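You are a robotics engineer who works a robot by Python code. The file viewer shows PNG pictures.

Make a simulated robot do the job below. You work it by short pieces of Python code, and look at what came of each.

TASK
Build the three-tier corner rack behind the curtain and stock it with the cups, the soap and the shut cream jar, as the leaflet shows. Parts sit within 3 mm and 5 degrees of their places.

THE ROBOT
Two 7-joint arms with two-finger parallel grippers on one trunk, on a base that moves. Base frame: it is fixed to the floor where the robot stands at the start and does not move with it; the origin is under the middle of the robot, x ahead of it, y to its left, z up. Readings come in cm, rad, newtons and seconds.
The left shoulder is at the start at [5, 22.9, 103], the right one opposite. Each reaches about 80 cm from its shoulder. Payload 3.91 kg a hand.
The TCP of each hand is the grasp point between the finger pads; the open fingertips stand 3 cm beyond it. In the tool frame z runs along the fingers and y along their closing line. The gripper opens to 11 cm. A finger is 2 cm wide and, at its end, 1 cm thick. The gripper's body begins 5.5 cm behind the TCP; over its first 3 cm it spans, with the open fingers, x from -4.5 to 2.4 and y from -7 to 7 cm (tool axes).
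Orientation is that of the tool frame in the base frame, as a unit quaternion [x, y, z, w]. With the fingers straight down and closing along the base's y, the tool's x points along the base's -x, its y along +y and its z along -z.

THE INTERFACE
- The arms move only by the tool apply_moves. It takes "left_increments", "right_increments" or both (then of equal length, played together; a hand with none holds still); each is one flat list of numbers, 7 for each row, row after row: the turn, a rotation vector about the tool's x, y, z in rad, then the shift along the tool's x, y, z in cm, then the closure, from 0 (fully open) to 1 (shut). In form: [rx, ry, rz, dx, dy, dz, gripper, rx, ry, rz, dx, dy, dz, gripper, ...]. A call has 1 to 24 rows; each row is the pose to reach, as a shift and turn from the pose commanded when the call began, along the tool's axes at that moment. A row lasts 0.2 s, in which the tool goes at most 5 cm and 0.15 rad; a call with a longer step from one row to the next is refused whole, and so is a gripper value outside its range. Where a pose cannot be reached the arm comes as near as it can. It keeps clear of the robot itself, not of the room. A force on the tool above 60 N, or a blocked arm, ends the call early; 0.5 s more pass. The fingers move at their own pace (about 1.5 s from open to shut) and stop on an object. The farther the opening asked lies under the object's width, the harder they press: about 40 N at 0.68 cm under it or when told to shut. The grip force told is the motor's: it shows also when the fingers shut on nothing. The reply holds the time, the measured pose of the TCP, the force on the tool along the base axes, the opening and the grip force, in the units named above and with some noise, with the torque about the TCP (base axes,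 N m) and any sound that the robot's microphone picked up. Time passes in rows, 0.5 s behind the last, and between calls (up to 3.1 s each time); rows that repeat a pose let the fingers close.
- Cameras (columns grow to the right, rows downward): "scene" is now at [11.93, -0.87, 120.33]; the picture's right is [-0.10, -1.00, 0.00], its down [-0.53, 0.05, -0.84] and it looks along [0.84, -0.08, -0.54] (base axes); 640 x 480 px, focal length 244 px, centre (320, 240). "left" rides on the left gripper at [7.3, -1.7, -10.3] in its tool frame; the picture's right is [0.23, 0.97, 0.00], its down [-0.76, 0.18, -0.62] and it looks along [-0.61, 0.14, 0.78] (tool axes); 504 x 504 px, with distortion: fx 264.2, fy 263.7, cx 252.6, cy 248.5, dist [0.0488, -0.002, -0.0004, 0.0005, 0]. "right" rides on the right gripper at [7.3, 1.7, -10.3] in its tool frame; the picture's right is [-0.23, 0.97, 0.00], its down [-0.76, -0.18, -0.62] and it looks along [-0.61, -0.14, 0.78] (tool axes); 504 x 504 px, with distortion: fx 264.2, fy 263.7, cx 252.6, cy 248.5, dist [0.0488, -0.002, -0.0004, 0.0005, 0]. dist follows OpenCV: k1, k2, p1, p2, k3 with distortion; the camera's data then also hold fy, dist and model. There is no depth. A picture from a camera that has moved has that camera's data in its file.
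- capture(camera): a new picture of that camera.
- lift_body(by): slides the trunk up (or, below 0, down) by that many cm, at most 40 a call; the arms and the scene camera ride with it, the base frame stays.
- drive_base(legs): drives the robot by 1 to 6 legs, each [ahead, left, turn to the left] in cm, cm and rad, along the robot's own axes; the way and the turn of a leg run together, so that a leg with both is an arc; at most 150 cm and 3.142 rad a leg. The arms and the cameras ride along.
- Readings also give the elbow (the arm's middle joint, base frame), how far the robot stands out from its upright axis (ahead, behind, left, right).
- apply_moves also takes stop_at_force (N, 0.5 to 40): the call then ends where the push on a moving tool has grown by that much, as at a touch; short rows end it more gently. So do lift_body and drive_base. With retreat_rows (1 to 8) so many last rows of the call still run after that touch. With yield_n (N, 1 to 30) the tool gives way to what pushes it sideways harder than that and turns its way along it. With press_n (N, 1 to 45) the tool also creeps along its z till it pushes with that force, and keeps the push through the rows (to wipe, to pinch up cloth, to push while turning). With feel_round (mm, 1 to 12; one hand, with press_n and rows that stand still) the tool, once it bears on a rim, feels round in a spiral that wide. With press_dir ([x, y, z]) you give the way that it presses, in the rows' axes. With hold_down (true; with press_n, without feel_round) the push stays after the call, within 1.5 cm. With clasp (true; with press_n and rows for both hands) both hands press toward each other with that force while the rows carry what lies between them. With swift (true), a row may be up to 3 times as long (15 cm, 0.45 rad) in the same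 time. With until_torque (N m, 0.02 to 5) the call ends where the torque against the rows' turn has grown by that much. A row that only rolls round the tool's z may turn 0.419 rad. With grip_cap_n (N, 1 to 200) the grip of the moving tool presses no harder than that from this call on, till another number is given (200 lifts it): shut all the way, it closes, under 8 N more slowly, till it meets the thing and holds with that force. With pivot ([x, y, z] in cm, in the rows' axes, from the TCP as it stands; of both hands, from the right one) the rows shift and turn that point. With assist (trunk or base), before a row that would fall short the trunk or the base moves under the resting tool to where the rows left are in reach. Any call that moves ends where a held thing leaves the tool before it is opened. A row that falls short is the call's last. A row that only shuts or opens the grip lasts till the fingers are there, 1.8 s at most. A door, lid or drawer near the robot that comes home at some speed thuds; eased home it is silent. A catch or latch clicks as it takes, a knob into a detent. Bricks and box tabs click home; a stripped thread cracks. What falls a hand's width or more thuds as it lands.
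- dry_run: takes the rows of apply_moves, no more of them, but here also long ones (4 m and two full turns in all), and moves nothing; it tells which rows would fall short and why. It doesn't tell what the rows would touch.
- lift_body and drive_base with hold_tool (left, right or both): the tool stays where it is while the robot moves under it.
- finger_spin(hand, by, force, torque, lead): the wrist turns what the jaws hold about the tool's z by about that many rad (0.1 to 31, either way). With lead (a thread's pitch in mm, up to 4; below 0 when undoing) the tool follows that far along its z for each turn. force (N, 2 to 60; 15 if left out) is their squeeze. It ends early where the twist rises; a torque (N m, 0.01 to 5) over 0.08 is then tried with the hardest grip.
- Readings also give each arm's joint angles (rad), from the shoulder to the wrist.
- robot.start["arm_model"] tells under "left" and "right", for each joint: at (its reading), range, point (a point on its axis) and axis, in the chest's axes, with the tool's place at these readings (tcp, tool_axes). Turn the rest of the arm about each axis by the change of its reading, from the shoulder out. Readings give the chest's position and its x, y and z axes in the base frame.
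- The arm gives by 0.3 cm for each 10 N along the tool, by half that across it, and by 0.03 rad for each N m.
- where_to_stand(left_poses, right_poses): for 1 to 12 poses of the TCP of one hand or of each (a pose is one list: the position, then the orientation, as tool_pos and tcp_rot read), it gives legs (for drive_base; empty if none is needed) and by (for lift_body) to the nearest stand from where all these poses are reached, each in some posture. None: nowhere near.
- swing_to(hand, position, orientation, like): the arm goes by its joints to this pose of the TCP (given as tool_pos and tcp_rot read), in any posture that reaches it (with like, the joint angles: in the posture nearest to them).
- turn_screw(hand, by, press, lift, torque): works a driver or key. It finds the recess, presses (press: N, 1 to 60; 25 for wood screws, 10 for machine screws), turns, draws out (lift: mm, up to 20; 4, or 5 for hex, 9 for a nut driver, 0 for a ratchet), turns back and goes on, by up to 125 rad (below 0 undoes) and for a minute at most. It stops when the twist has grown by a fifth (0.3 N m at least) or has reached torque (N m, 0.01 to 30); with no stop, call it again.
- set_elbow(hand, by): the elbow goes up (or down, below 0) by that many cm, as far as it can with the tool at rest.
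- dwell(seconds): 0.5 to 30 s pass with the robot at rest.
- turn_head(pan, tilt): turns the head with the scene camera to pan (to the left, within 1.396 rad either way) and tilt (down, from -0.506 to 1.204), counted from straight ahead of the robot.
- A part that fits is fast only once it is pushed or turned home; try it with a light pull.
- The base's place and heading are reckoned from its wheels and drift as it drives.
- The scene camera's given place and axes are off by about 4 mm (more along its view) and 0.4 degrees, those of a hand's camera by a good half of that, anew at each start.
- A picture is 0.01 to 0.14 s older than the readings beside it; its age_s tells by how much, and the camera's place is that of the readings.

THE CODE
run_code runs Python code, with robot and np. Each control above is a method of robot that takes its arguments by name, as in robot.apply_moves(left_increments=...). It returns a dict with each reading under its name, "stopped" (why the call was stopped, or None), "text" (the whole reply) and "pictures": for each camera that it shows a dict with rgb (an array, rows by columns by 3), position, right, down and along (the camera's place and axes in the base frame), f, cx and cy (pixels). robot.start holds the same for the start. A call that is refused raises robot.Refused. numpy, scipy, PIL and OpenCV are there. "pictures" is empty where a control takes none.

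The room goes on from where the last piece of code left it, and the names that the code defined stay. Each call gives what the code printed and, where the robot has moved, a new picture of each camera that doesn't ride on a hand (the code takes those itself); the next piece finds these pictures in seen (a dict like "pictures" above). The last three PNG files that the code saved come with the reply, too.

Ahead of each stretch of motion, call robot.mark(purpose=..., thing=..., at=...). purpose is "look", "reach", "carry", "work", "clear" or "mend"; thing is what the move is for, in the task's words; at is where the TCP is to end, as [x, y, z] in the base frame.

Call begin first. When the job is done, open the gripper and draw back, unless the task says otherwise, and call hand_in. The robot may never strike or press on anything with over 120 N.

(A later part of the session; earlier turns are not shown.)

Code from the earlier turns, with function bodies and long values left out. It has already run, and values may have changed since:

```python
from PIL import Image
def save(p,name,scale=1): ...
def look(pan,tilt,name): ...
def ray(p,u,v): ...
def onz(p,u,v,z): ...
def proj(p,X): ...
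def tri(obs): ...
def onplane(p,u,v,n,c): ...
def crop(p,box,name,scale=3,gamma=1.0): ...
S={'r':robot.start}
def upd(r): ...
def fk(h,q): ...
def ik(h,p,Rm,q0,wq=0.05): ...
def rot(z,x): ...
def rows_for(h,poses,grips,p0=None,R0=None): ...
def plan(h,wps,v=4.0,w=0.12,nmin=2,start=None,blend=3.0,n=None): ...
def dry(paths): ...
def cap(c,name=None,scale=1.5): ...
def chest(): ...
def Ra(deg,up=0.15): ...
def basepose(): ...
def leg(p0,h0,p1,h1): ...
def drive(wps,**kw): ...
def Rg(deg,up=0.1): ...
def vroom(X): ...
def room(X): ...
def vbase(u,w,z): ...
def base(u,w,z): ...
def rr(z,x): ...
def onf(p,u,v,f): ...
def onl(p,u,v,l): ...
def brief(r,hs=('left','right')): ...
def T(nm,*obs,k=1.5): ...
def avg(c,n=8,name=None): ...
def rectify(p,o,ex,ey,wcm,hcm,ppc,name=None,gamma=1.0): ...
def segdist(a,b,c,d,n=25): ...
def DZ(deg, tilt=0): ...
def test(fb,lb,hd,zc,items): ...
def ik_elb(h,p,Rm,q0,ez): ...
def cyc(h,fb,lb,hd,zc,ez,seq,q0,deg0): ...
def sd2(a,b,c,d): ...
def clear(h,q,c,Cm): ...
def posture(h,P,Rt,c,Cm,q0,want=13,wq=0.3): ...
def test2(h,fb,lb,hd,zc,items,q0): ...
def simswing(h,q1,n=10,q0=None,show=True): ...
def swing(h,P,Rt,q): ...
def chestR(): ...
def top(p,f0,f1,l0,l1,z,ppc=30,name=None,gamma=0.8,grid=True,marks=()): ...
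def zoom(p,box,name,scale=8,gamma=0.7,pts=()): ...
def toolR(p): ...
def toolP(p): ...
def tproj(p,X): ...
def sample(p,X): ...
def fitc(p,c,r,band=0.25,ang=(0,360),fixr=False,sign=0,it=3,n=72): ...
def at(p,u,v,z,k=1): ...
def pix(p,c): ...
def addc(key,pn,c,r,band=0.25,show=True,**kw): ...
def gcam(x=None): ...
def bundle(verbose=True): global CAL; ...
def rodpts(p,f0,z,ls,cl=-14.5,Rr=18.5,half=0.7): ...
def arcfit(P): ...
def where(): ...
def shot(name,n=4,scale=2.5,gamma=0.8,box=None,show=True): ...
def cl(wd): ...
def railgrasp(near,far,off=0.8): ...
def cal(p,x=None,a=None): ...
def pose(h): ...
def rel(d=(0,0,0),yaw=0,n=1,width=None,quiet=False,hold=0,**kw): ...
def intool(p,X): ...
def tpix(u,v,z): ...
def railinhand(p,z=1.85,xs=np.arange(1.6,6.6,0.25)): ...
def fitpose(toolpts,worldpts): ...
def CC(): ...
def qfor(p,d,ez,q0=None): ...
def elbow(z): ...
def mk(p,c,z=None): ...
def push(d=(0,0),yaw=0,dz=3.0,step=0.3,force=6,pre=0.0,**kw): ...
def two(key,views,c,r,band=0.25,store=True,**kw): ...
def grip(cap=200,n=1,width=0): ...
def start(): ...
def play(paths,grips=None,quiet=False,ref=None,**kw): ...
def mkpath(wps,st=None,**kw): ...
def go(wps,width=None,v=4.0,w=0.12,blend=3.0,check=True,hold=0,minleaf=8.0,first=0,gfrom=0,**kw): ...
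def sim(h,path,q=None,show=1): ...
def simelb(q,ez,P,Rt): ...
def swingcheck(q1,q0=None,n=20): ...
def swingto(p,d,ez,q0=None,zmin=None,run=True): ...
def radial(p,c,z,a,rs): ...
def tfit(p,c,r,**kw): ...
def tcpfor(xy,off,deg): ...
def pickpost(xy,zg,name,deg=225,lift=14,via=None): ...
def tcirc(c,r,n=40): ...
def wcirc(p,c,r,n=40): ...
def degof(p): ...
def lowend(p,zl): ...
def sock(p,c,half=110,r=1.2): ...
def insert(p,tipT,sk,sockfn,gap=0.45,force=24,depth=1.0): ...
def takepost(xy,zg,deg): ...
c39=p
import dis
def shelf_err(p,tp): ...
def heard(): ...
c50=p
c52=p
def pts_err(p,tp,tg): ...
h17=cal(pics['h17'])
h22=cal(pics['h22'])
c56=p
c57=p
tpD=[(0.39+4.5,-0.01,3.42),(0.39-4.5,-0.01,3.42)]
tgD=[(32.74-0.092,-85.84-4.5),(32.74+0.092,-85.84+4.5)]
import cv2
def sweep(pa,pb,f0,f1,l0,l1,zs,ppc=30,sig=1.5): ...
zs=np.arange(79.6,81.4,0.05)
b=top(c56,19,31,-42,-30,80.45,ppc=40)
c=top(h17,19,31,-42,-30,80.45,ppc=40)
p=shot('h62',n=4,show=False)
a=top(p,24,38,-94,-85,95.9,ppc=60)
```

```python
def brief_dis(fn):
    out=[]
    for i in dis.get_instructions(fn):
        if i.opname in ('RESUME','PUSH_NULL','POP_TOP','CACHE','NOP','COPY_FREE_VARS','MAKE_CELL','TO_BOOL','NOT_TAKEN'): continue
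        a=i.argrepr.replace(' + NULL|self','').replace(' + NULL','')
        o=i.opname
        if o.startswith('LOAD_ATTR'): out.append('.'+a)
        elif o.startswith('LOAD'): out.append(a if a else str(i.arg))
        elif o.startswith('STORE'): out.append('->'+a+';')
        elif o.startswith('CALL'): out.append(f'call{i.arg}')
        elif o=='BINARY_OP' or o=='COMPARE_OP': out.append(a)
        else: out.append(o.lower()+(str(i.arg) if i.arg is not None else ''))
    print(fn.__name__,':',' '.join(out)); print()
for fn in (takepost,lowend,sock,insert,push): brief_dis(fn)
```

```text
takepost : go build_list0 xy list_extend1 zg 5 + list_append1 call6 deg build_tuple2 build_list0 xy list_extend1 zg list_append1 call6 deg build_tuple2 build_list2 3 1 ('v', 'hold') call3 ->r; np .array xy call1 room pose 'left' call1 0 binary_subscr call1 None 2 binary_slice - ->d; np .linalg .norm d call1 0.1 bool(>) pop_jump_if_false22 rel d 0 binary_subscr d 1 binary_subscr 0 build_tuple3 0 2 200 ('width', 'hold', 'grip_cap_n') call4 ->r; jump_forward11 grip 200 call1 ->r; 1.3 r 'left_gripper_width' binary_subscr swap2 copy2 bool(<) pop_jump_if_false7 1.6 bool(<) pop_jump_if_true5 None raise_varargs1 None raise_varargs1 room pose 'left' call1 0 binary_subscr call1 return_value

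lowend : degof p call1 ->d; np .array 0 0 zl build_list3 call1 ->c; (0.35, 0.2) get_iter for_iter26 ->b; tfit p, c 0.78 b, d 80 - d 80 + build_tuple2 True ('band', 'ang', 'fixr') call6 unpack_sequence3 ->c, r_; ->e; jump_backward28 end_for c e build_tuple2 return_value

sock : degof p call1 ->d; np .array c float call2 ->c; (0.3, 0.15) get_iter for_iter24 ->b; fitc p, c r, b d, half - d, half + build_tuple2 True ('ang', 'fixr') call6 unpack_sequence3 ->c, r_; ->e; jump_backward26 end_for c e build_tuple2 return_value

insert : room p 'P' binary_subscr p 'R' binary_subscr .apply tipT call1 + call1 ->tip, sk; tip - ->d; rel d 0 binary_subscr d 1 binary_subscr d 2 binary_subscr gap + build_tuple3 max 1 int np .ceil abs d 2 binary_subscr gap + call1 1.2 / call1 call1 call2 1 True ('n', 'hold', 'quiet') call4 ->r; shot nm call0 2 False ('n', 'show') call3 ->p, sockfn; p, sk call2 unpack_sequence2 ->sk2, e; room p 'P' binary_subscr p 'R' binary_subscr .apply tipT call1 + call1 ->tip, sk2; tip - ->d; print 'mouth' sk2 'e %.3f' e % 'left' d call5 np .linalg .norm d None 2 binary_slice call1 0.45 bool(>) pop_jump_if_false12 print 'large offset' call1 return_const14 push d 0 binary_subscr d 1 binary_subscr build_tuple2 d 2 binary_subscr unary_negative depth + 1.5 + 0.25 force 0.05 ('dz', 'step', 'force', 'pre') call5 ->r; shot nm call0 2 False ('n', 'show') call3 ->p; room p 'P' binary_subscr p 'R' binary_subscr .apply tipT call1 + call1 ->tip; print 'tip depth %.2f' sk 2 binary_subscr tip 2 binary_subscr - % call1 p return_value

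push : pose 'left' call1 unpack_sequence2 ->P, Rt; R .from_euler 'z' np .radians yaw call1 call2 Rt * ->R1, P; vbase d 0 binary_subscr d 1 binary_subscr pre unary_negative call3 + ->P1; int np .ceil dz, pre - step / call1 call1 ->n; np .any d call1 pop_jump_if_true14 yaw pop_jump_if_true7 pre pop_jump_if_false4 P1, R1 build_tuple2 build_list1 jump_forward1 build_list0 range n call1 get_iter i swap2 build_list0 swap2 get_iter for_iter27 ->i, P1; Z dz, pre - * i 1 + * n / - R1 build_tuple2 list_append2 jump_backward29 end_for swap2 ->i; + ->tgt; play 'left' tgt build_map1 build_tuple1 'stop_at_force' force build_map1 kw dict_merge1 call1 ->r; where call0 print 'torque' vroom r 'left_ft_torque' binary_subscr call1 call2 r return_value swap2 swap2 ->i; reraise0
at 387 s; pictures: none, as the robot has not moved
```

```python
robot.mark(purpose='clear',thing='soap dish',at=list(base(32.7,-85.2,105)))
grip(200,width=7.0)
p=shot('h63',n=3,show=False); zoom(p,(190,60,360,290),'z63.png',scale=4,gamma=0.9)
def reach_post(wps,xy,zg,deg,gfrom=2,v=4.5):
    robot.mark(purpose='reach',thing='short post',at=list(base(xy[0],xy[1],zg)))
    go(wps+[((xy[0],xy[1],zg+6),deg),((xy[0],xy[1],zg+1.0),deg)],v=v,width=3.6,gfrom=gfrom,hold=1)
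    P=room(pose('left')[0]); d=np.array([xy[0],xy[1],zg])-P
    print('d',d)
    return d
S['cmd']=None
S1,S2,S3=(31.35,-45.65),(37.35,-45.77),(43.2,-45.9)
d=reach_post([((32.7,-85.3,105),269),((32,-66,106),245)],S1,87.6,225)
p=shot('h64',n=4,scale=2,box=(0,0,504,330)); c64=p
print(fitc(p,(*S1,88.6),0.78,band=0.3))
```

```text
t=387.6 stopped=None
 left: room [ 32.71 -85.38  99.71] F [-0.23 -0.6  -0.5 ] w 7.01 gf 0.0 elbow [ 21.46 -57.8  120.23] q [ 1.44  0.89 -1.5   1.37 -1.65  1.52 -0.34]
sim 12 [ 31.35 -45.65  88.6 ] elb [  8.53 -34.24 123.51] q [ 1.32  1.78 -1.89  1.58 -1.51  1.01 -1.81] e0.00 leaf 19.7 least 13.6
t=390.6 stopped=None
 left: room [ 31.47 -45.7   88.43] F [0.  0.  0.3] w 3.63 gf 0.1 elbow [  8.92 -34.38 123.87] q [ 1.24  1.77 -1.82  1.57 -1.49  0.99 -1.82]
TCP [ 31.48 -45.74  88.35] deg 224.98 tilt mrad [-6.13 -4.42]
d [-0.13  0.09 -0.75]
(array([ 31.38, -45.73,  88.6 ]), np.float64(0.7868978968173003), 0.007221601693464801)
at 391 s; pictures: scene, z63.png, h64.png
```

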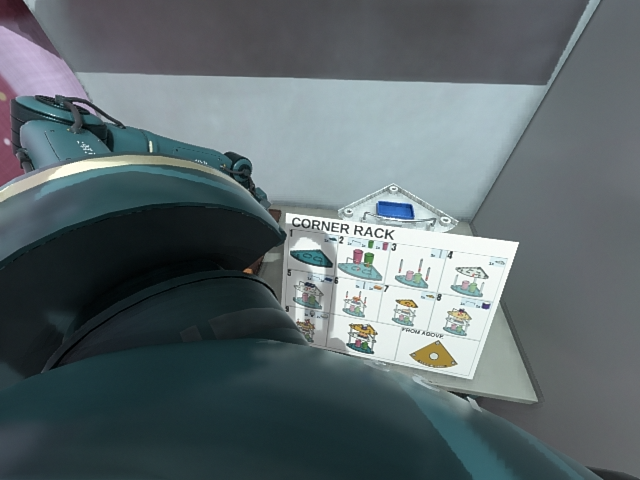

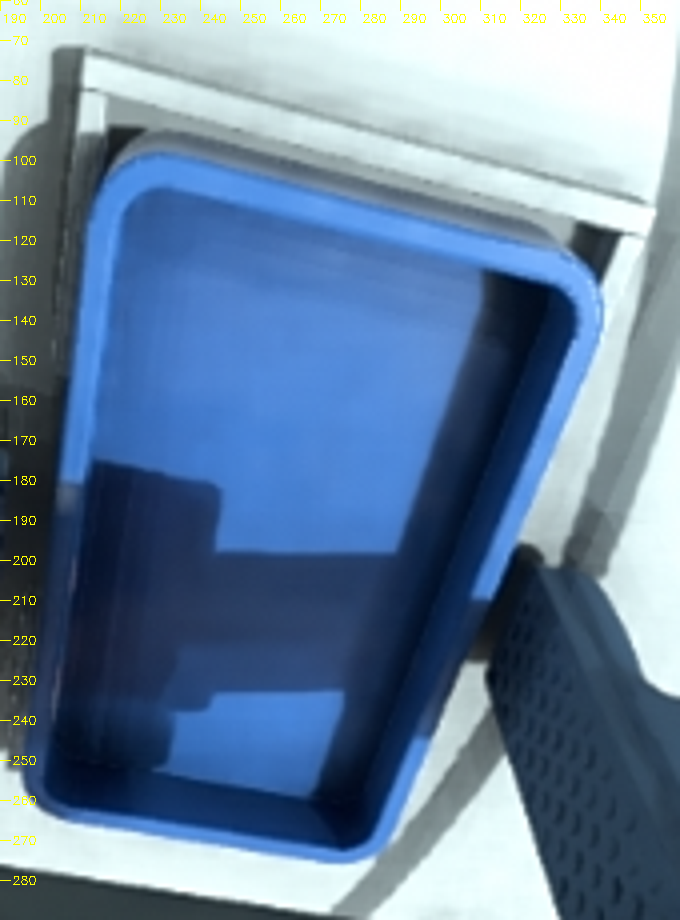

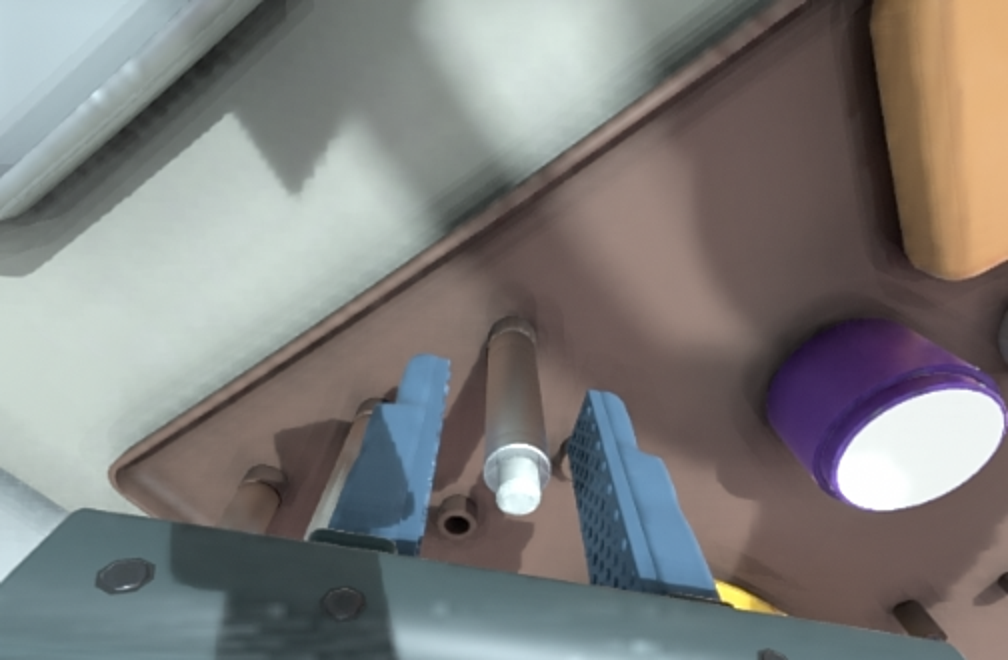

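```python
def grab_post(d):
    rel((d[0]*0.6,d[1]*0.6,d[2]),0,n=1,quiet=True)
    r=grip(200)
    assert 1.3<r['left_gripper_width']<1.6
    P=room(pose('left')[0]); print('held at',P)
    return P,P[2]-80.45
P,L=grab_post(np.array([-0.1,0.01,-0.75]))
APw=np.array([42.74,-86.03,97.1]); RSw=np.array([30.46,-97.8,97.1]); LSw=np.array([30.95,-73.75,97.1])
robot.mark(purpose='carry',thing='short post',at=list(base(APw[0],APw[1],96.1+L)))
S['cmd']=None
wps=[((P[0],P[1],P[2]+4),225),((32,-50,101),220),((38,-70,109.5),200),((APw[0],APw[1],109),186),((APw[0],APw[1],97.1+L+1.8),186)]
print(sim('left',mkpath(wps,v=4.0),show=2))
```

```text
TCP [ 31.45 -45.74  87.93] deg 225.05 tilt mrad [-5.08 -4.13]
t=392.0 stopped=None
 left: room [ 31.4  -45.71  87.88] F [ 1.19 -0.78 -0.6 ] w 1.46 gf 40.3 elbow [  8.75 -34.76 123.91] q [ 1.23  1.76 -1.84  1.56 -1.48  0.97 -1.82]
held at [ 31.45 -45.74  87.92]
sim 0 [ 31.45 -45.74  89.92] elb [  8.23 -34.11 124.05] q [ 1.24  1.8  -1.79  1.59 -1.5   1.04 -1.82] e0.00 leaf 19.8 least 19.8
sim 2 [ 31.78 -48.28  97.34] elb [  7.01 -33.32 124.53] q [ 1.3   1.85 -1.59  1.7  -1.53  1.29 -1.8 ] e0.00 leaf 20.3 least 19.8
sim 4 [ 33.05 -53.49 102.48] elb [  9.45 -35.   123.81] q [ 1.37  1.75 -1.44  1.71 -1.55  1.49 -1.77] e0.00 leaf 20.7 least 19.8
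sim 6 [ 35.17 -60.58 105.5 ] elb [ 13.99 -39.3  122.83] q [ 1.43  1.54 -1.37  1.63 -1.57  1.63 -1.77] e0.00 leaf 20.1 least 19.8
sim 8 [ 37.3  -67.67 108.51] elb [ 17.96 -45.16 122.66] q [ 1.51  1.31 -1.34  1.48 -1.6   1.73 -1.82] e0.00 leaf 19.3 least 19.3
sim 10 [ 39.52 -75.14 109.34] elb [ 20.64 -52.37 122.92] q [ 1.55  1.06 -1.35  1.25 -1.64  1.76 -1.92] e0.00 leaf 16.4 least 16.4
sim 12 [ 41.79 -82.8  109.1 ] elb [ 21.43 -61.16 123.51] q [ 1.58  0.78 -1.38  0.9  -1.69  1.73 -2.1 ] e0.00 leaf 15.4 least 15.4
sim 14 [ 42.74 -86.03 106.37] elb [ 20.89 -65.54 122.77] q [ 1.55  0.64 -1.4   0.7  -1.71  1.67 -2.22] e0.00 leaf 14.7 least 14.7
[ 1.55  0.64 -1.4   0.7  -1.71  1.67 -2.22]
at 392 s; pictures: scene
```

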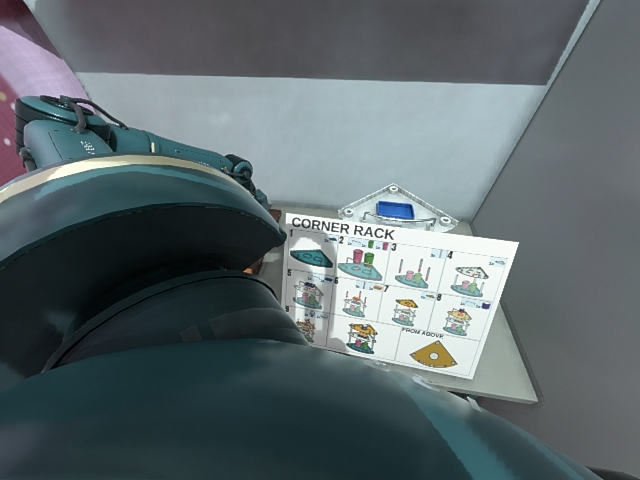

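```python
go(wps,v=4.0,hold=1)
def check_post(name,sk0,L,half=110):
    p=shot(name,n=5,show=False)
    lo,e1=lowend(p,L-1.0); sk,e2=sock(p,sk0,half)
    tip=room(p['P']+p['R'].apply(np.array([lo[0]-0.03,lo[1],L])))
    print('low',lo.round(2),round(e1,3),'sock',sk.round(2),round(e2,3),'tip',tip.round(2))
    pts=list(tcirc(lo,0.78))+list(wcirc(p,sk,1.2))
    zoom(p,(200,110,320,250),name+'z.png',scale=6,pts=pts)
    return p,lo,sk
p,lo,sk=check_post('h65',APw,L)
```

```text
sim 14 [ 42.74 -86.03 106.37] elb [ 20.89 -65.54 122.77] q [ 1.55  0.64 -1.4   0.7  -1.71  1.67 -2.22] e0.00 leaf 14.7 least 14.7
t=395.5 stopped=None
 left: room [ 42.4  -86.06 106.17] F [-0.21  0.98  0.3 ] w 1.46 gf 39.8 elbow [ 20.99 -64.99 122.63] q [ 1.54  0.66 -1.4   0.74 -1.71  1.66 -2.2 ]
TCP [ 42.42 -86.06 106.05] deg 185.61 tilt mrad [3.85 0.24]
low [-0.13  0.03  6.47] 0.01 sock [ 42.61 -85.96  97.1 ] 0.005 tip [ 42.61 -86.01  98.58]
at 396 s; pictures: scene, h65z.png
```

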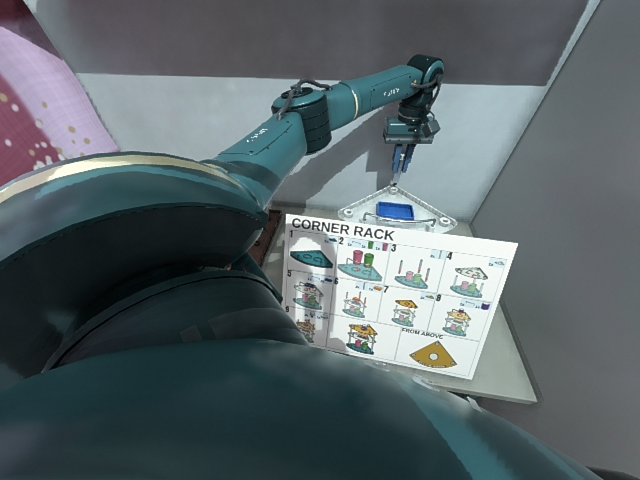

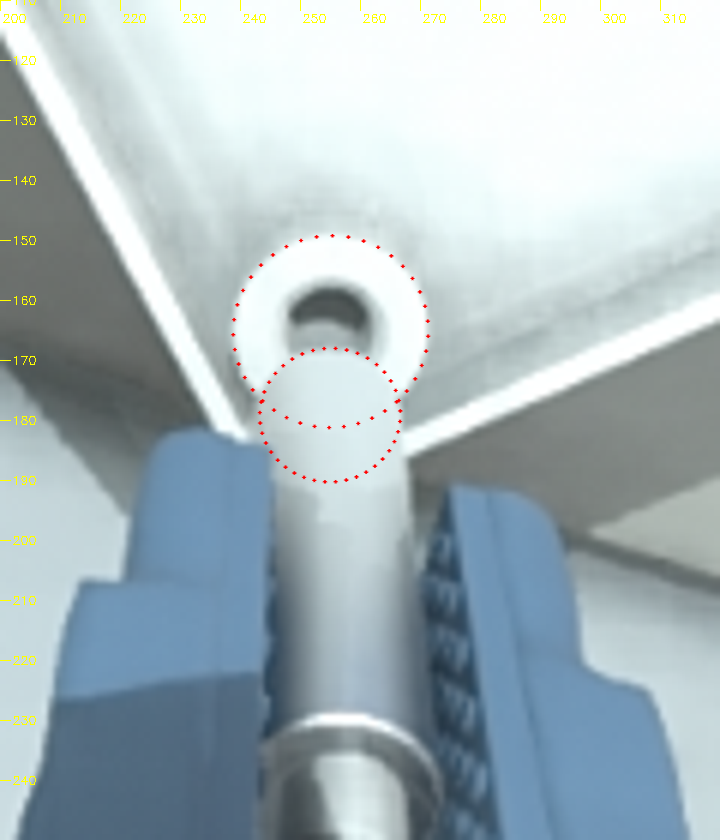

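```python
robot.mark(purpose='work',thing='short post',at=list(base(APw[0],APw[1],96.1+L)))
p=insert(p,np.array([lo[0]-0.03,lo[1],L]),sk,sock); heard()
```

```text
TCP [ 42.55 -85.97 105.04] deg 185.70 tilt mrad [3.48 0.66]
Traceback (most recent call last):
  File "code174", line 2, in <module>
    p=insert(p,np.array([lo[0]-0.03,lo[1],L]),sk,sock); heard()
  File "code115", line 9, in insert
    p=shot(nm(),n=2,show=False);sk2,e=sockfn(p,sk);tip=room(p['P']+p['R'].apply(tipT));d=sk2-tip
           ~~^^
TypeError: 'str' object is not callable
at 396 s; pictures: scene
```

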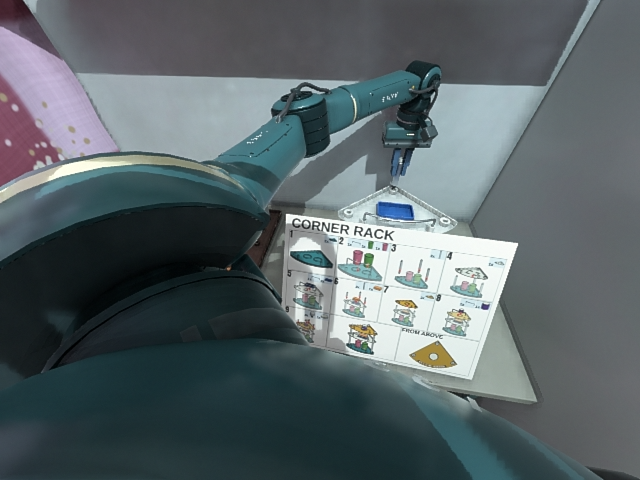

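```python
_cnt=[100]
def nm():
    _cnt[0]+=1; return f'k{_cnt[0]}'
def finish_insert(tipT,sk,force=24,depth=1.0,bias=(0,0),half=110):
    p=shot(nm(),n=4,show=False); sk2,e=sock(p,sk,half); tip=room(p['P']+p['R'].apply(tipT)); d=sk2-tip
    print('mouth',sk2,'e %.3f'%e,'left',d)
    assert np.linalg.norm(d[:2])<0.45
    push((d[0]+bias[0],d[1]+bias[1]),dz=-d[2]+depth+1.5,step=0.25,force=force,pre=0.05); heard()
    p=shot(nm(),n=2,show=False); tip=room(p['P']+p['R'].apply(tipT)); print('tip depth %.2f'%(sk[2]-tip[2]))
    return p
p=finish_insert(np.array([lo[0]-0.03,lo[1],L]),sk,bias=(0.03,0))
zoom(p,(170,110,350,280),'z66.png',scale=5)
```

```text
mouth [ 42.75 -85.99  97.1 ] e 0.005 left [ 0.02 -0.07 -0.47]
t=399.1 stopped=None
 left: room [ 42.49 -86.   103.53] F [ 6.32  1.59 22.8 ] w 1.46 gf 40.2 elbow [ 21.13 -65.28 121.43] q [ 1.49  0.65 -1.4   0.73 -1.71  1.61 -2.2 ]
  >> heard: snap
TCP [ 42.51 -86.06 103.48] deg 185.70 tilt mrad [ 3.59 -4.29]
torque [ 0.16  0.31 -0.04]
HEARD: ['heard: snap']
tip depth 1.09
at 399 s; pictures: scene, z66.png
```

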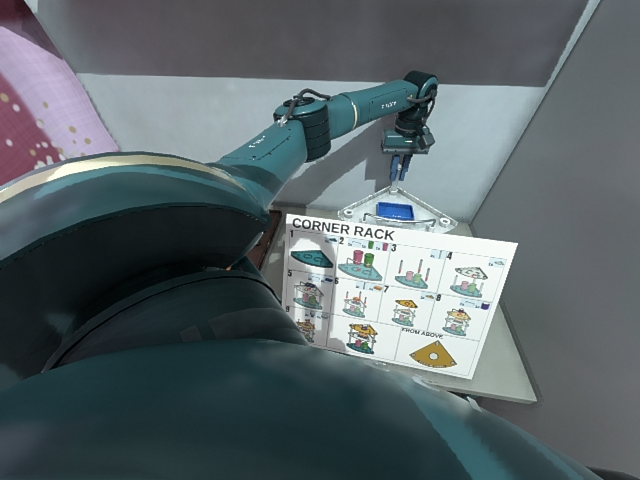

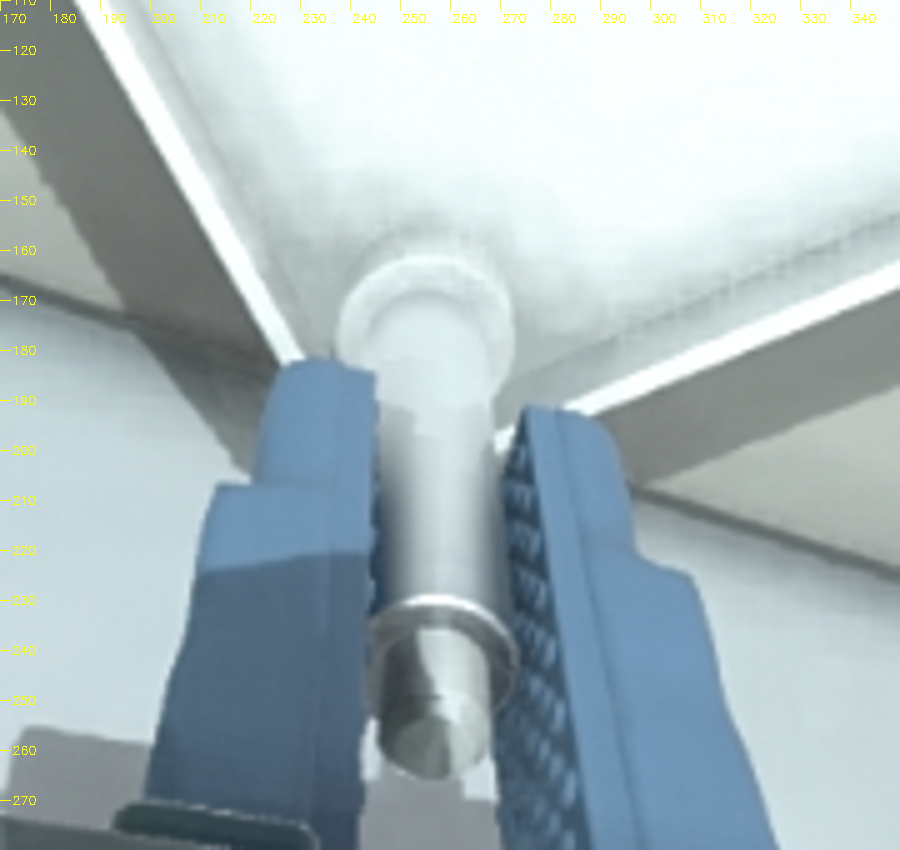

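```python
def release(width,thing,at,keep=3.0,k=0.056):
    robot.mark(purpose='clear',thing=thing,at=list(base(*at)))
    Fz=S['r']['left_force'][2]
    if Fz>keep+3: rel((0,0,(Fz-keep)*k),0,n=1,quiet=True)
    grip(200,width=width); S['cmd']=None
release(3.6,'short post',(42.5,-86,110))
P=room(pose('left')[0])
d=reach_post([((P[0],P[1],110),186),((39,-68,109),205)],S2,87.6,225,gfrom=0)
p=shot('h67',n=4,scale=2,box=(0,0,504,330)); c67=p
c_,r_,e_=fitc(p,(*S2,88.6),0.78,band=0.3); print(c_,r_,e_)
```

```text
TCP [ 42.51 -86.07 103.48] deg 185.69 tilt mrad [ 2.31 -3.36]
t=400.8 stopped=None
 left: room [ 42.5  -86.   103.55] F [-0.6  -0.09 -0.7 ] w 3.54 gf 0.0 elbow [ 21.19 -64.9  121.67] q [ 1.5   0.66 -1.4   0.74 -1.71  1.61 -2.2 ]
sim 13 [ 37.35 -45.77  88.6 ] elb [ 12.45 -37.84 122.48] q [ 1.17  1.6  -1.73  1.27 -1.37  1.04 -1.97] e0.00 leaf 21.1 least 14.6
t=404.1 stopped=None
 left: room [ 37.16 -45.54  88.51] F [-0.64 -0.31  0.1 ] w 3.54 gf 0.1 elbow [ 12.77 -37.74 122.57] q [ 1.06  1.61 -1.64  1.29 -1.37  1.03 -1.96]
TCP [ 37.11 -45.6   88.47] deg 225.21 tilt mrad [-4.01  5.13]
d [ 0.24 -0.17 -0.87]
[ 37.27 -45.79  88.6 ] 0.7961643186666157 0.00799021734797091
at 404 s; pictures: scene, h67.png
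```

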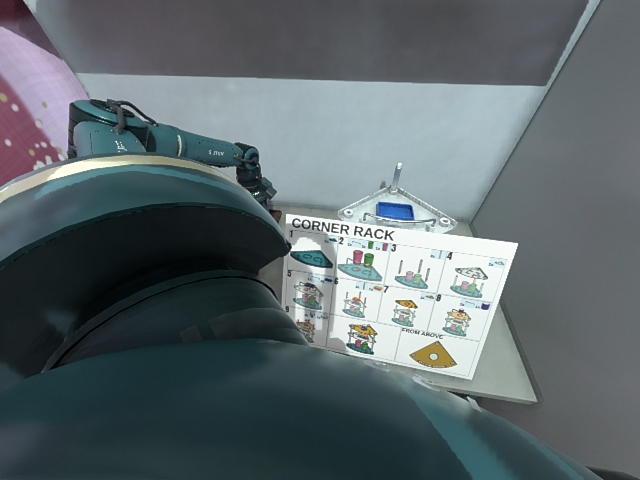

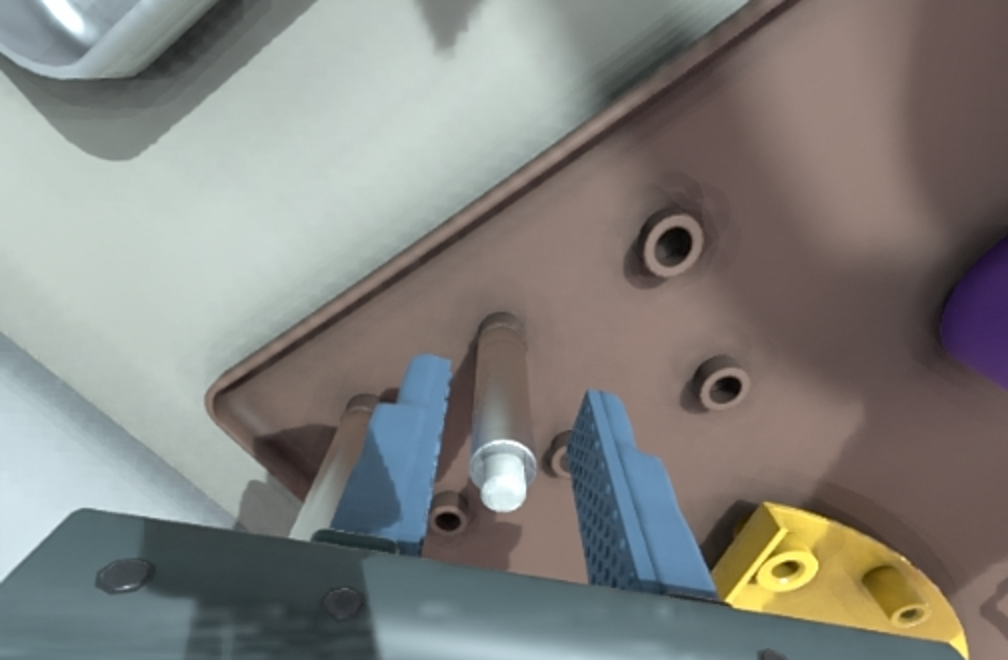

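```python
P0=room(c67['P']); P,L=grab_post(np.array([c_[0]-P0[0],c_[1]-P0[1],87.6-P0[2]]))
robot.mark(purpose='carry',thing='short post',at=list(base(RSw[0],RSw[1],96.1+L)))
S['cmd']=None
wps=[((P[0],P[1],P[2]+4),225),((36,-51,101),225),((33,-68,110),225),((RSw[0],RSw[1]+3,110),225),((RSw[0],RSw[1],97.1+L+1.8),225)]
qq=sim('left',mkpath(wps,v=4.0),show=3)
assert 1.2<qq[0]<2.0
go(wps,v=4.0,hold=1)
p,lo,sk=check_post('h68',RSw,L)
```

```text
TCP [ 37.23 -45.79  87.77] deg 225.17 tilt mrad [-5.43  5.48]
t=405.4 stopped=None
 left: room [ 37.13 -45.75  87.84] F [-0.06  0.19 -0.3 ] w 1.49 gf 39.9 elbow [ 12.7  -37.71 122.58] q [ 1.05  1.6  -1.65  1.28 -1.38  1.01 -1.95]
held at [ 37.18 -45.81  87.83]
sim 0 [ 37.18 -45.81  89.76] elb [ 12.03 -37.4  122.97] q [ 1.08  1.63 -1.61  1.3  -1.39  1.06 -1.95] e0.00 leaf 21.4 least 21.4
sim 3 [ 36.1  -50.6   99.95] elb [ 10.4  -35.94 124.31] q [ 1.2   1.71 -1.39  1.52 -1.51  1.39 -1.77] e0.00 leaf 21.9 least 21.4
sim 6 [ 34.38 -60.21 105.87] elb [ 13.34 -38.77 123.24] q [ 1.31  1.57 -1.26  1.66 -1.57  1.62 -1.49] e0.00 leaf 20.4 least 20.4
sim 9 [ 32.75 -70.67 110.  ] elb [ 17.9  -45.38 122.37] q [ 1.42  1.3  -1.2   1.65 -1.59  1.79 -1.25] e0.00 leaf 18.7 least 18.7
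sim 12 [ 31.65 -82.23 110.  ] elb [ 20.99 -55.03 121.85] q [ 1.47  0.98 -1.23  1.49 -1.65  1.82 -1.09] e0.00 leaf 14.8 least 14.8
sim 15 [ 30.57 -93.71 109.85] elb [ 20.66 -66.06 122.42] q [ 1.52  0.62 -1.28  1.17 -1.71  1.8  -1.06] e0.00 leaf 14.5 least 14.2
sim 17 [ 30.46 -97.8  106.28] elb [ 19.46 -70.1  121.3 ] q [ 1.49  0.49 -1.31  1.   -1.76  1.72 -1.1 ] e0.00 leaf 13.4 least 13.4
sim 17 [ 30.46 -97.8  106.28] elb [ 19.46 -70.1  121.3 ] q [ 1.49  0.49 -1.31  1.   -1.76  1.72 -1.1 ] e0.00 leaf 13.4 least 13.4
t=409.5 stopped=None
 left: room [ 30.68 -97.65 106.1 ] F [ 0.83  0.37 -0.1 ] w 1.49 gf 40.8 elbow [ 19.86 -70.01 121.84] q [ 1.5   0.49 -1.35  1.   -1.72  1.7  -1.09]
TCP [ 30.67 -97.68 106.05] deg 225.24 tilt mrad [-2.6  -2.94]
low [-0.14  0.01  6.38] 0.013 sock [ 30.34 -97.77  97.1 ] 0.004 tip [ 30.77 -97.58  98.67]
at 410 s; pictures: scene, h68z.png
```

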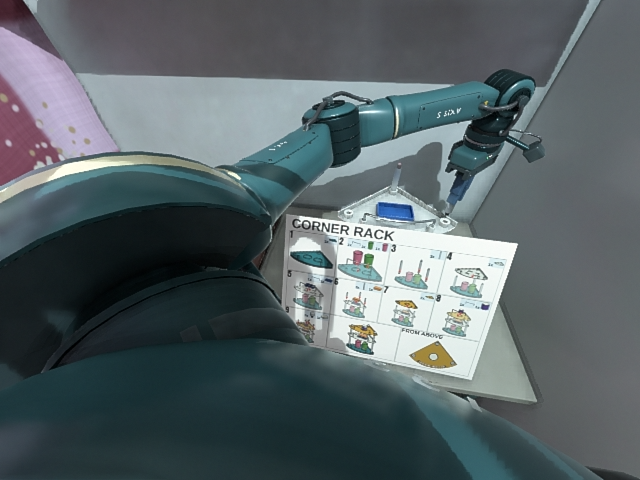

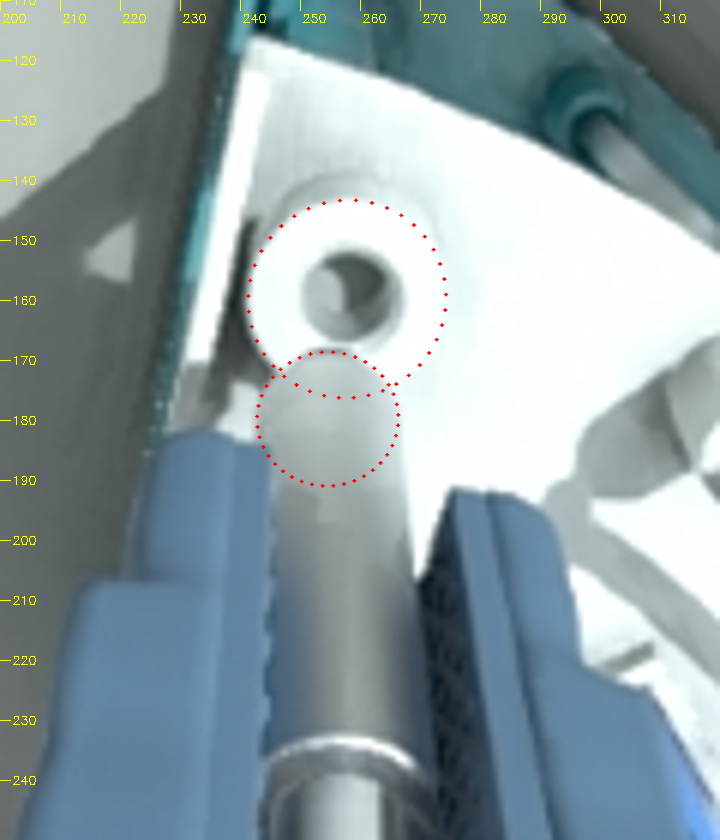

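```python
def insert2(p,lo,L,sk,gap=0.45,bias=(0,0),depth=1.0,force=24,half=110):
    tipT=np.array([lo[0]-0.03,lo[1],L])
    tip=room(p['P']+p['R'].apply(tipT)); d=sk-tip
    rel((d[0]*0.8,d[1]*0.8,d[2]+gap),0,n=max(1,int(np.ceil(abs(d[2]+gap)/1.2))),hold=1,quiet=True)
    return finish_insert(tipT,sk,bias=bias,depth=depth,force=force,half=half)
robot.mark(purpose='work',thing='short post',at=list(base(RSw[0],RSw[1],96.1+L)))
p=insert2(p,lo,L,sk)
zoom(p,(170,110,350,280),'z69.png',scale=5)
```

```text
TCP [ 30.4  -97.94 105.1 ] deg 225.13 tilt mrad [-2.99 -1.44]
mouth [ 30.43 -97.8   97.1 ] e 0.005 left [-0.06  0.03 -0.63]
t=413.9 stopped=stopped in row 14 (left hand): the force on the tool changed by as much as was asked; the commanded pose now lies on the row's line, as far along as the tool got
 left: room [ 30.47 -97.87 103.3 ] F [-0.05  1.14  3.5 ] w 1.49 gf 40.1 elbow [ 19.47 -70.07 120.15] q [ 1.46  0.49 -1.36  1.   -1.74  1.65 -1.08]
  >> heard: snap
TCP [ 30.4  -97.88 103.32] deg 225.21 tilt mrad [3.08 0.73]
torque [ 0.14 -0.22  0.09]
HEARD: ['heard: snap']
tip depth 1.16
at 414 s; pictures: scene, z69.png
```

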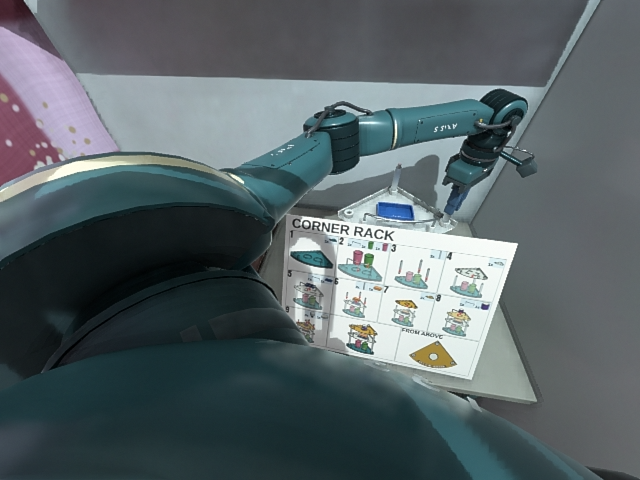

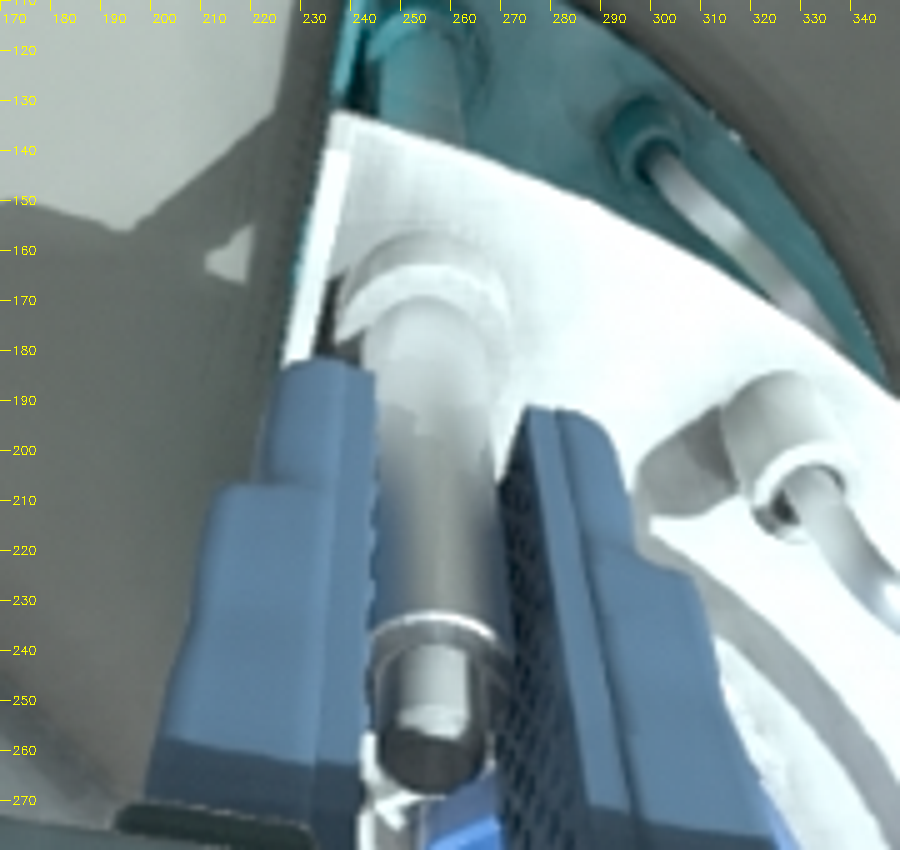

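```python
release(3.6,'short post',(30.4,-97.9,110))
P=room(pose('left')[0])
wps=[((P[0],P[1],110.5),225),((33,-74,111),215),((40,-52,101),192)]
qq=sim('left',mkpath(wps+[((S3[0],S3[1],93.6),186),((S3[0],S3[1],88.6),186)],v=4.5),show=3)
assert qq[6]>-2.9
d=reach_post(wps,S3,87.6,186,gfrom=0)
p=shot('h70',n=4,scale=2,box=(0,0,504,330)); c70=p
c_,r_,e_=fitc(p,(*S3,88.6),0.78,band=0.3); print(c_,r_,e_)
```

```text
t=414.8 stopped=None
 left: room [ 30.47 -97.86 103.3 ] F [-0.19  0.26  0.  ] w 3.59 gf 0.0 elbow [ 19.5  -70.02 120.4 ] q [ 1.46  0.49 -1.36  1.01 -1.74  1.65 -1.08]
sim 0 [ 30.4  -97.87 105.56] elb [ 19.71 -69.94 121.41] q [ 1.49  0.49 -1.35  1.01 -1.73  1.69 -1.08] e0.00 leaf 13.5 least 13.5
sim 3 [ 31.31 -89.46 110.68] elb [ 21.48 -61.84 123.01] q [ 1.54  0.76 -1.31  1.3  -1.66  1.8  -1.12] e0.00 leaf 15.0 least 13.5
sim 6 [ 32.78 -76.15 110.93] elb [ 20.02 -49.86 122.84] q [ 1.51  1.15 -1.27  1.57 -1.6   1.81 -1.33] e0.00 leaf 17.4 least 13.5
sim 9 [ 36.13 -64.17 106.53] elb [ 16.09 -41.93 122.69] q [ 1.41  1.43 -1.31  1.57 -1.59  1.67 -1.81] e0.00 leaf 19.7 least 13.5
sim 12 [ 39.87 -52.6  101.04] elb [ 13.44 -38.58 123.  ] q [ 1.3   1.57 -1.41  1.36 -1.55  1.47 -2.37] e0.00 leaf 22.1 least 13.5
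sim 15 [ 43.2  -45.9   90.83] elb [ 15.51 -41.29 120.61] q [ 1.1   1.44 -1.54  0.95 -1.36  1.19 -2.8 ] e0.00 leaf 21.0 least 13.5
sim 16 [ 43.2 -45.9  88.6] elb [ 15.96 -42.07 119.75] q [ 1.06  1.41 -1.56  0.9  -1.32  1.14 -2.83] e0.00 leaf 20.1 least 13.5
sim 16 [ 43.2 -45.9  88.6] elb [ 15.96 -42.07 119.75] q [ 1.06  1.41 -1.56  0.9  -1.32  1.14 -2.83] e0.00 leaf 20.1 least 13.5
t=418.7 stopped=None
 left: room [ 42.76 -45.93  88.65] F [-0.44  0.39  0.  ] w 3.59 gf 0.1 elbow [ 15.58 -41.7  119.75] q [ 0.98  1.42 -1.46  0.93 -1.35  1.15 -2.81]
TCP [ 42.74 -45.97  88.57] deg 185.81 tilt mrad [-8.17  0.64]
d [ 0.46  0.07 -0.97]
[ 43.31 -45.81  88.6 ] 0.7990553990759963 0.004912741585200577
at 419 s; pictures: scene, h70.png
```

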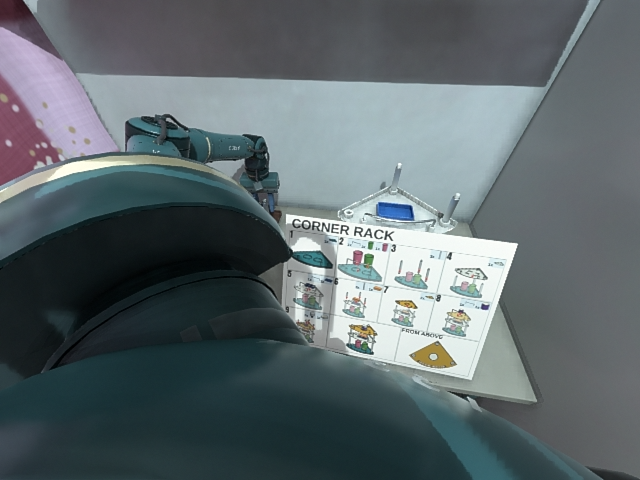

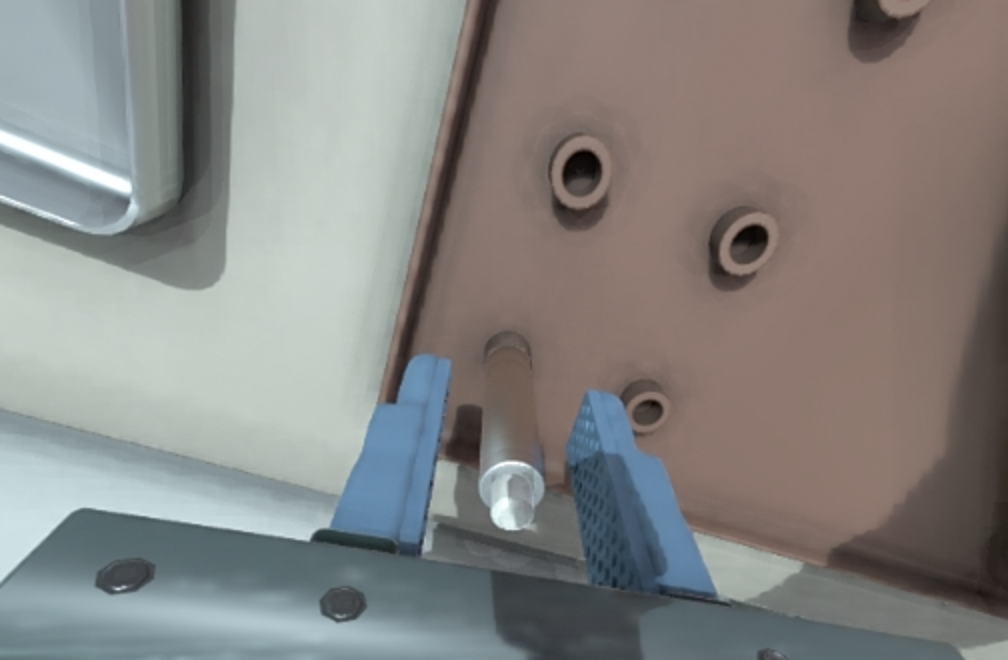

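```python
P0=room(c70['P']); P,L=grab_post(np.array([(c_[0]-P0[0])*1.3,(c_[1]-P0[1])*1.2,87.6-P0[2]]))
robot.mark(purpose='carry',thing='short post',at=list(base(LSw[0],LSw[1],96.1+L)))
S['cmd']=None
wps=[((P[0],P[1],P[2]+4),186),((39.5,-50,101),195),((33,-66,109.5),215),((LSw[0],LSw[1],109),225),((LSw[0],LSw[1],97.1+L+1.8),225)]
qq=sim('left',mkpath(wps,v=4.0),show=3)
assert 1.0<qq[0]<2.0
go(wps,v=4.0,hold=1)
p,lo,sk=check_post('h71',LSw,L)
```

```text
TCP [ 43.23 -45.93  87.53] deg 185.83 tilt mrad [-8.37  2.61]
t=420.1 stopped=None
 left: room [ 43.24 -45.96  87.66] F [ 0.98 -0.11 -0.2 ] w 1.47 gf 40.0 elbow [ 16.06 -42.55 118.89] q [ 0.96  1.38 -1.46  0.87 -1.33  1.14 -2.84]
held at [ 43.19 -45.93  87.55]
sim 0 [ 43.19 -45.93  89.44] elb [ 15.74 -41.75 119.76] q [ 0.99  1.42 -1.44  0.92 -1.36  1.17 -2.82] e0.00 leaf 20.4 least 20.4
sim 3 [ 40.09 -49.41  99.44] elb [ 12.76 -37.86 123.33] q [ 1.14  1.61 -1.32  1.31 -1.51  1.4  -2.44] e0.00 leaf 23.0 least 20.4
sim 6 [ 36.27 -57.94 105.22] elb [ 13.36 -38.49 123.33] q [ 1.23  1.58 -1.2   1.58 -1.57  1.6  -1.94] e0.00 leaf 21.2 least 20.4
sim 9 [ 32.6  -67.57 109.32] elb [ 16.66 -42.79 122.33] q [ 1.33  1.4  -1.14  1.7  -1.59  1.77 -1.43] e0.00 leaf 19.3 least 19.3
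sim 12 [ 30.95 -73.75 106.  ] elb [ 18.66 -46.63 120.82] q [ 1.3   1.25 -1.18  1.72 -1.64  1.71 -1.14] e0.00 leaf 16.0 least 16.0
sim 12 [ 30.95 -73.75 106.  ] elb [ 18.66 -46.63 120.82] q [ 1.3   1.25 -1.18  1.72 -1.64  1.71 -1.14] e0.00 leaf 16.0 least 16.0
t=423.3 stopped=None
 left: room [ 31.38 -73.74 105.96] F [-0.69  0.2  -0.4 ] w 1.47 gf 40.1 elbow [ 18.67 -46.45 121.64] q [ 1.36  1.26 -1.26  1.7  -1.62  1.69 -1.15]
TCP [ 31.4  -73.71 105.96] deg 225.16 tilt mrad [ 2.04 -4.89]
low [-0.26  0.    6.1 ] 0.007 sock [ 30.9  -73.88  97.1 ] 0.009 tip [ 31.61 -73.54  98.86]
at 423 s; pictures: scene, h71z.png
```

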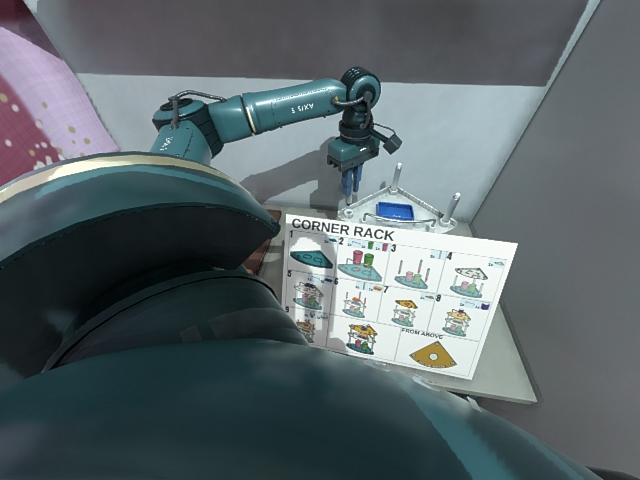

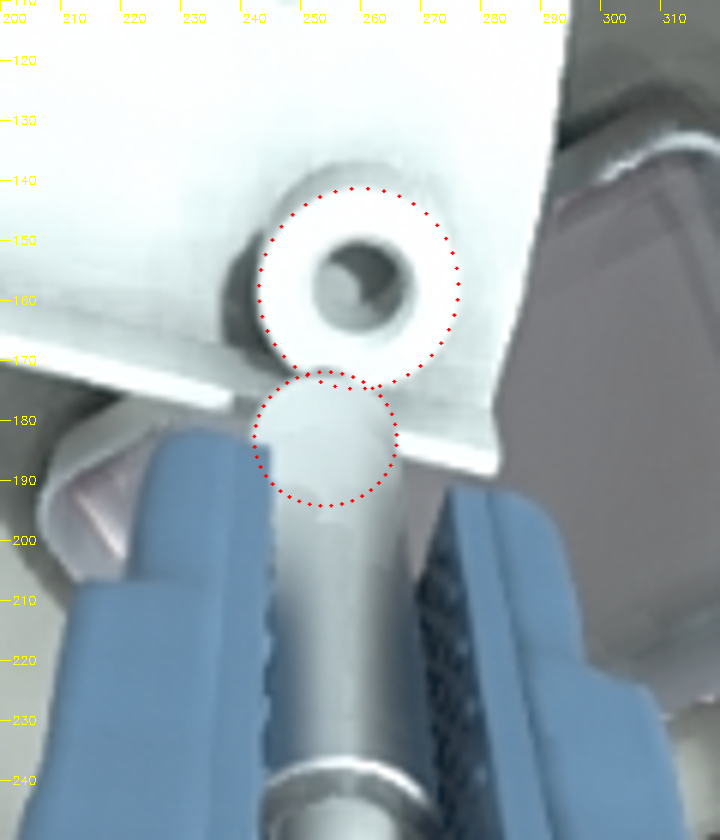

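```python
robot.mark(purpose='work',thing='short post',at=list(base(LSw[0],LSw[1],96.1+L)))
lo[0]+=0.05
p=insert2(p,lo,L,sk)
zoom(p,(170,110,350,280),'z72.png',scale=5)
```

```text
TCP [ 30.98 -73.98 104.63] deg 225.19 tilt mrad [ 2.5 -3.3]
mouth [ 30.94 -73.86  97.1 ] e 0.006 left [-0.22 -0.03 -0.43]
t=427.7 stopped=stopped in row 13 (left hand): the force on the tool changed by as much as was asked; the commanded pose now lies on the row's line, as far along as the tool got
 left: room [ 30.69 -73.9  103.18] F [1.25 1.03 3.3 ] w 1.47 gf 39.7 elbow [ 18.68 -46.46 120.61] q [ 1.3   1.26 -1.27  1.73 -1.65  1.62 -1.13]
  >> heard: snap
TCP [ 30.62 -73.97 103.12] deg 225.17 tilt mrad [ 5.14 -5.69]
torque [ 0.01 -0.08  0.03]
HEARD: ['heard: snap']
tip depth 1.08
at 428 s; pictures: scene, z72.png
```

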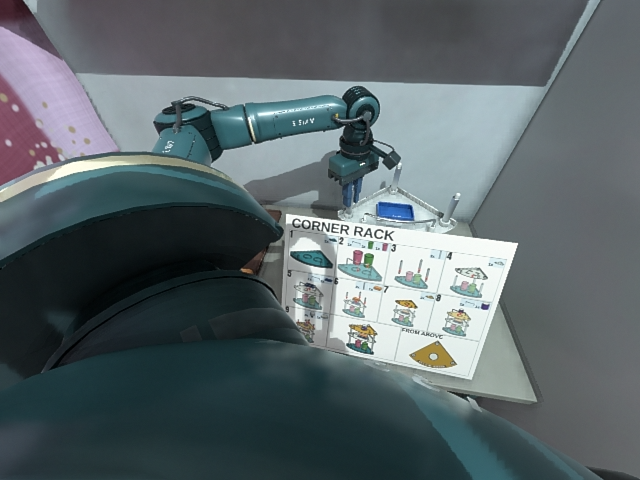

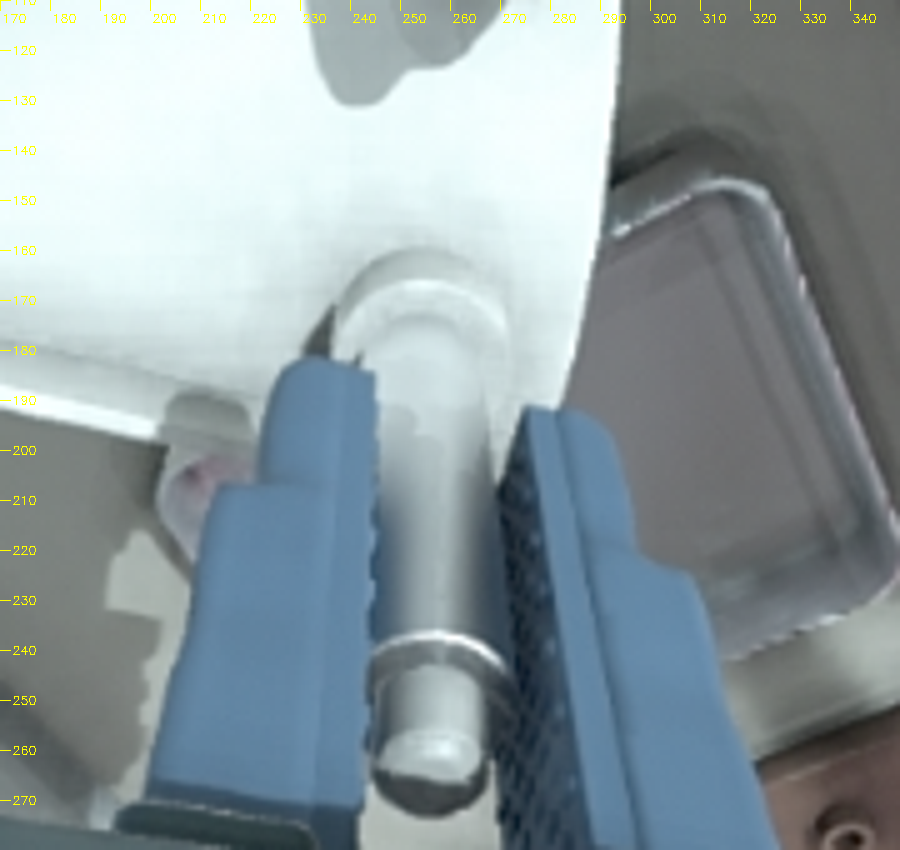

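```python
ims=[]
for z in (82.5,):
    row=[top(q_,13,22,-50,-38,z,ppc=45) for q_ in (c56,c64,h22)]
    Image.fromarray(np.hstack(row)).save('soap.png')
zoom(c56,(370,200,504,300),'soap2.png',scale=8)
```

```text
at 428 s; pictures: soap.png, soap2.png
```

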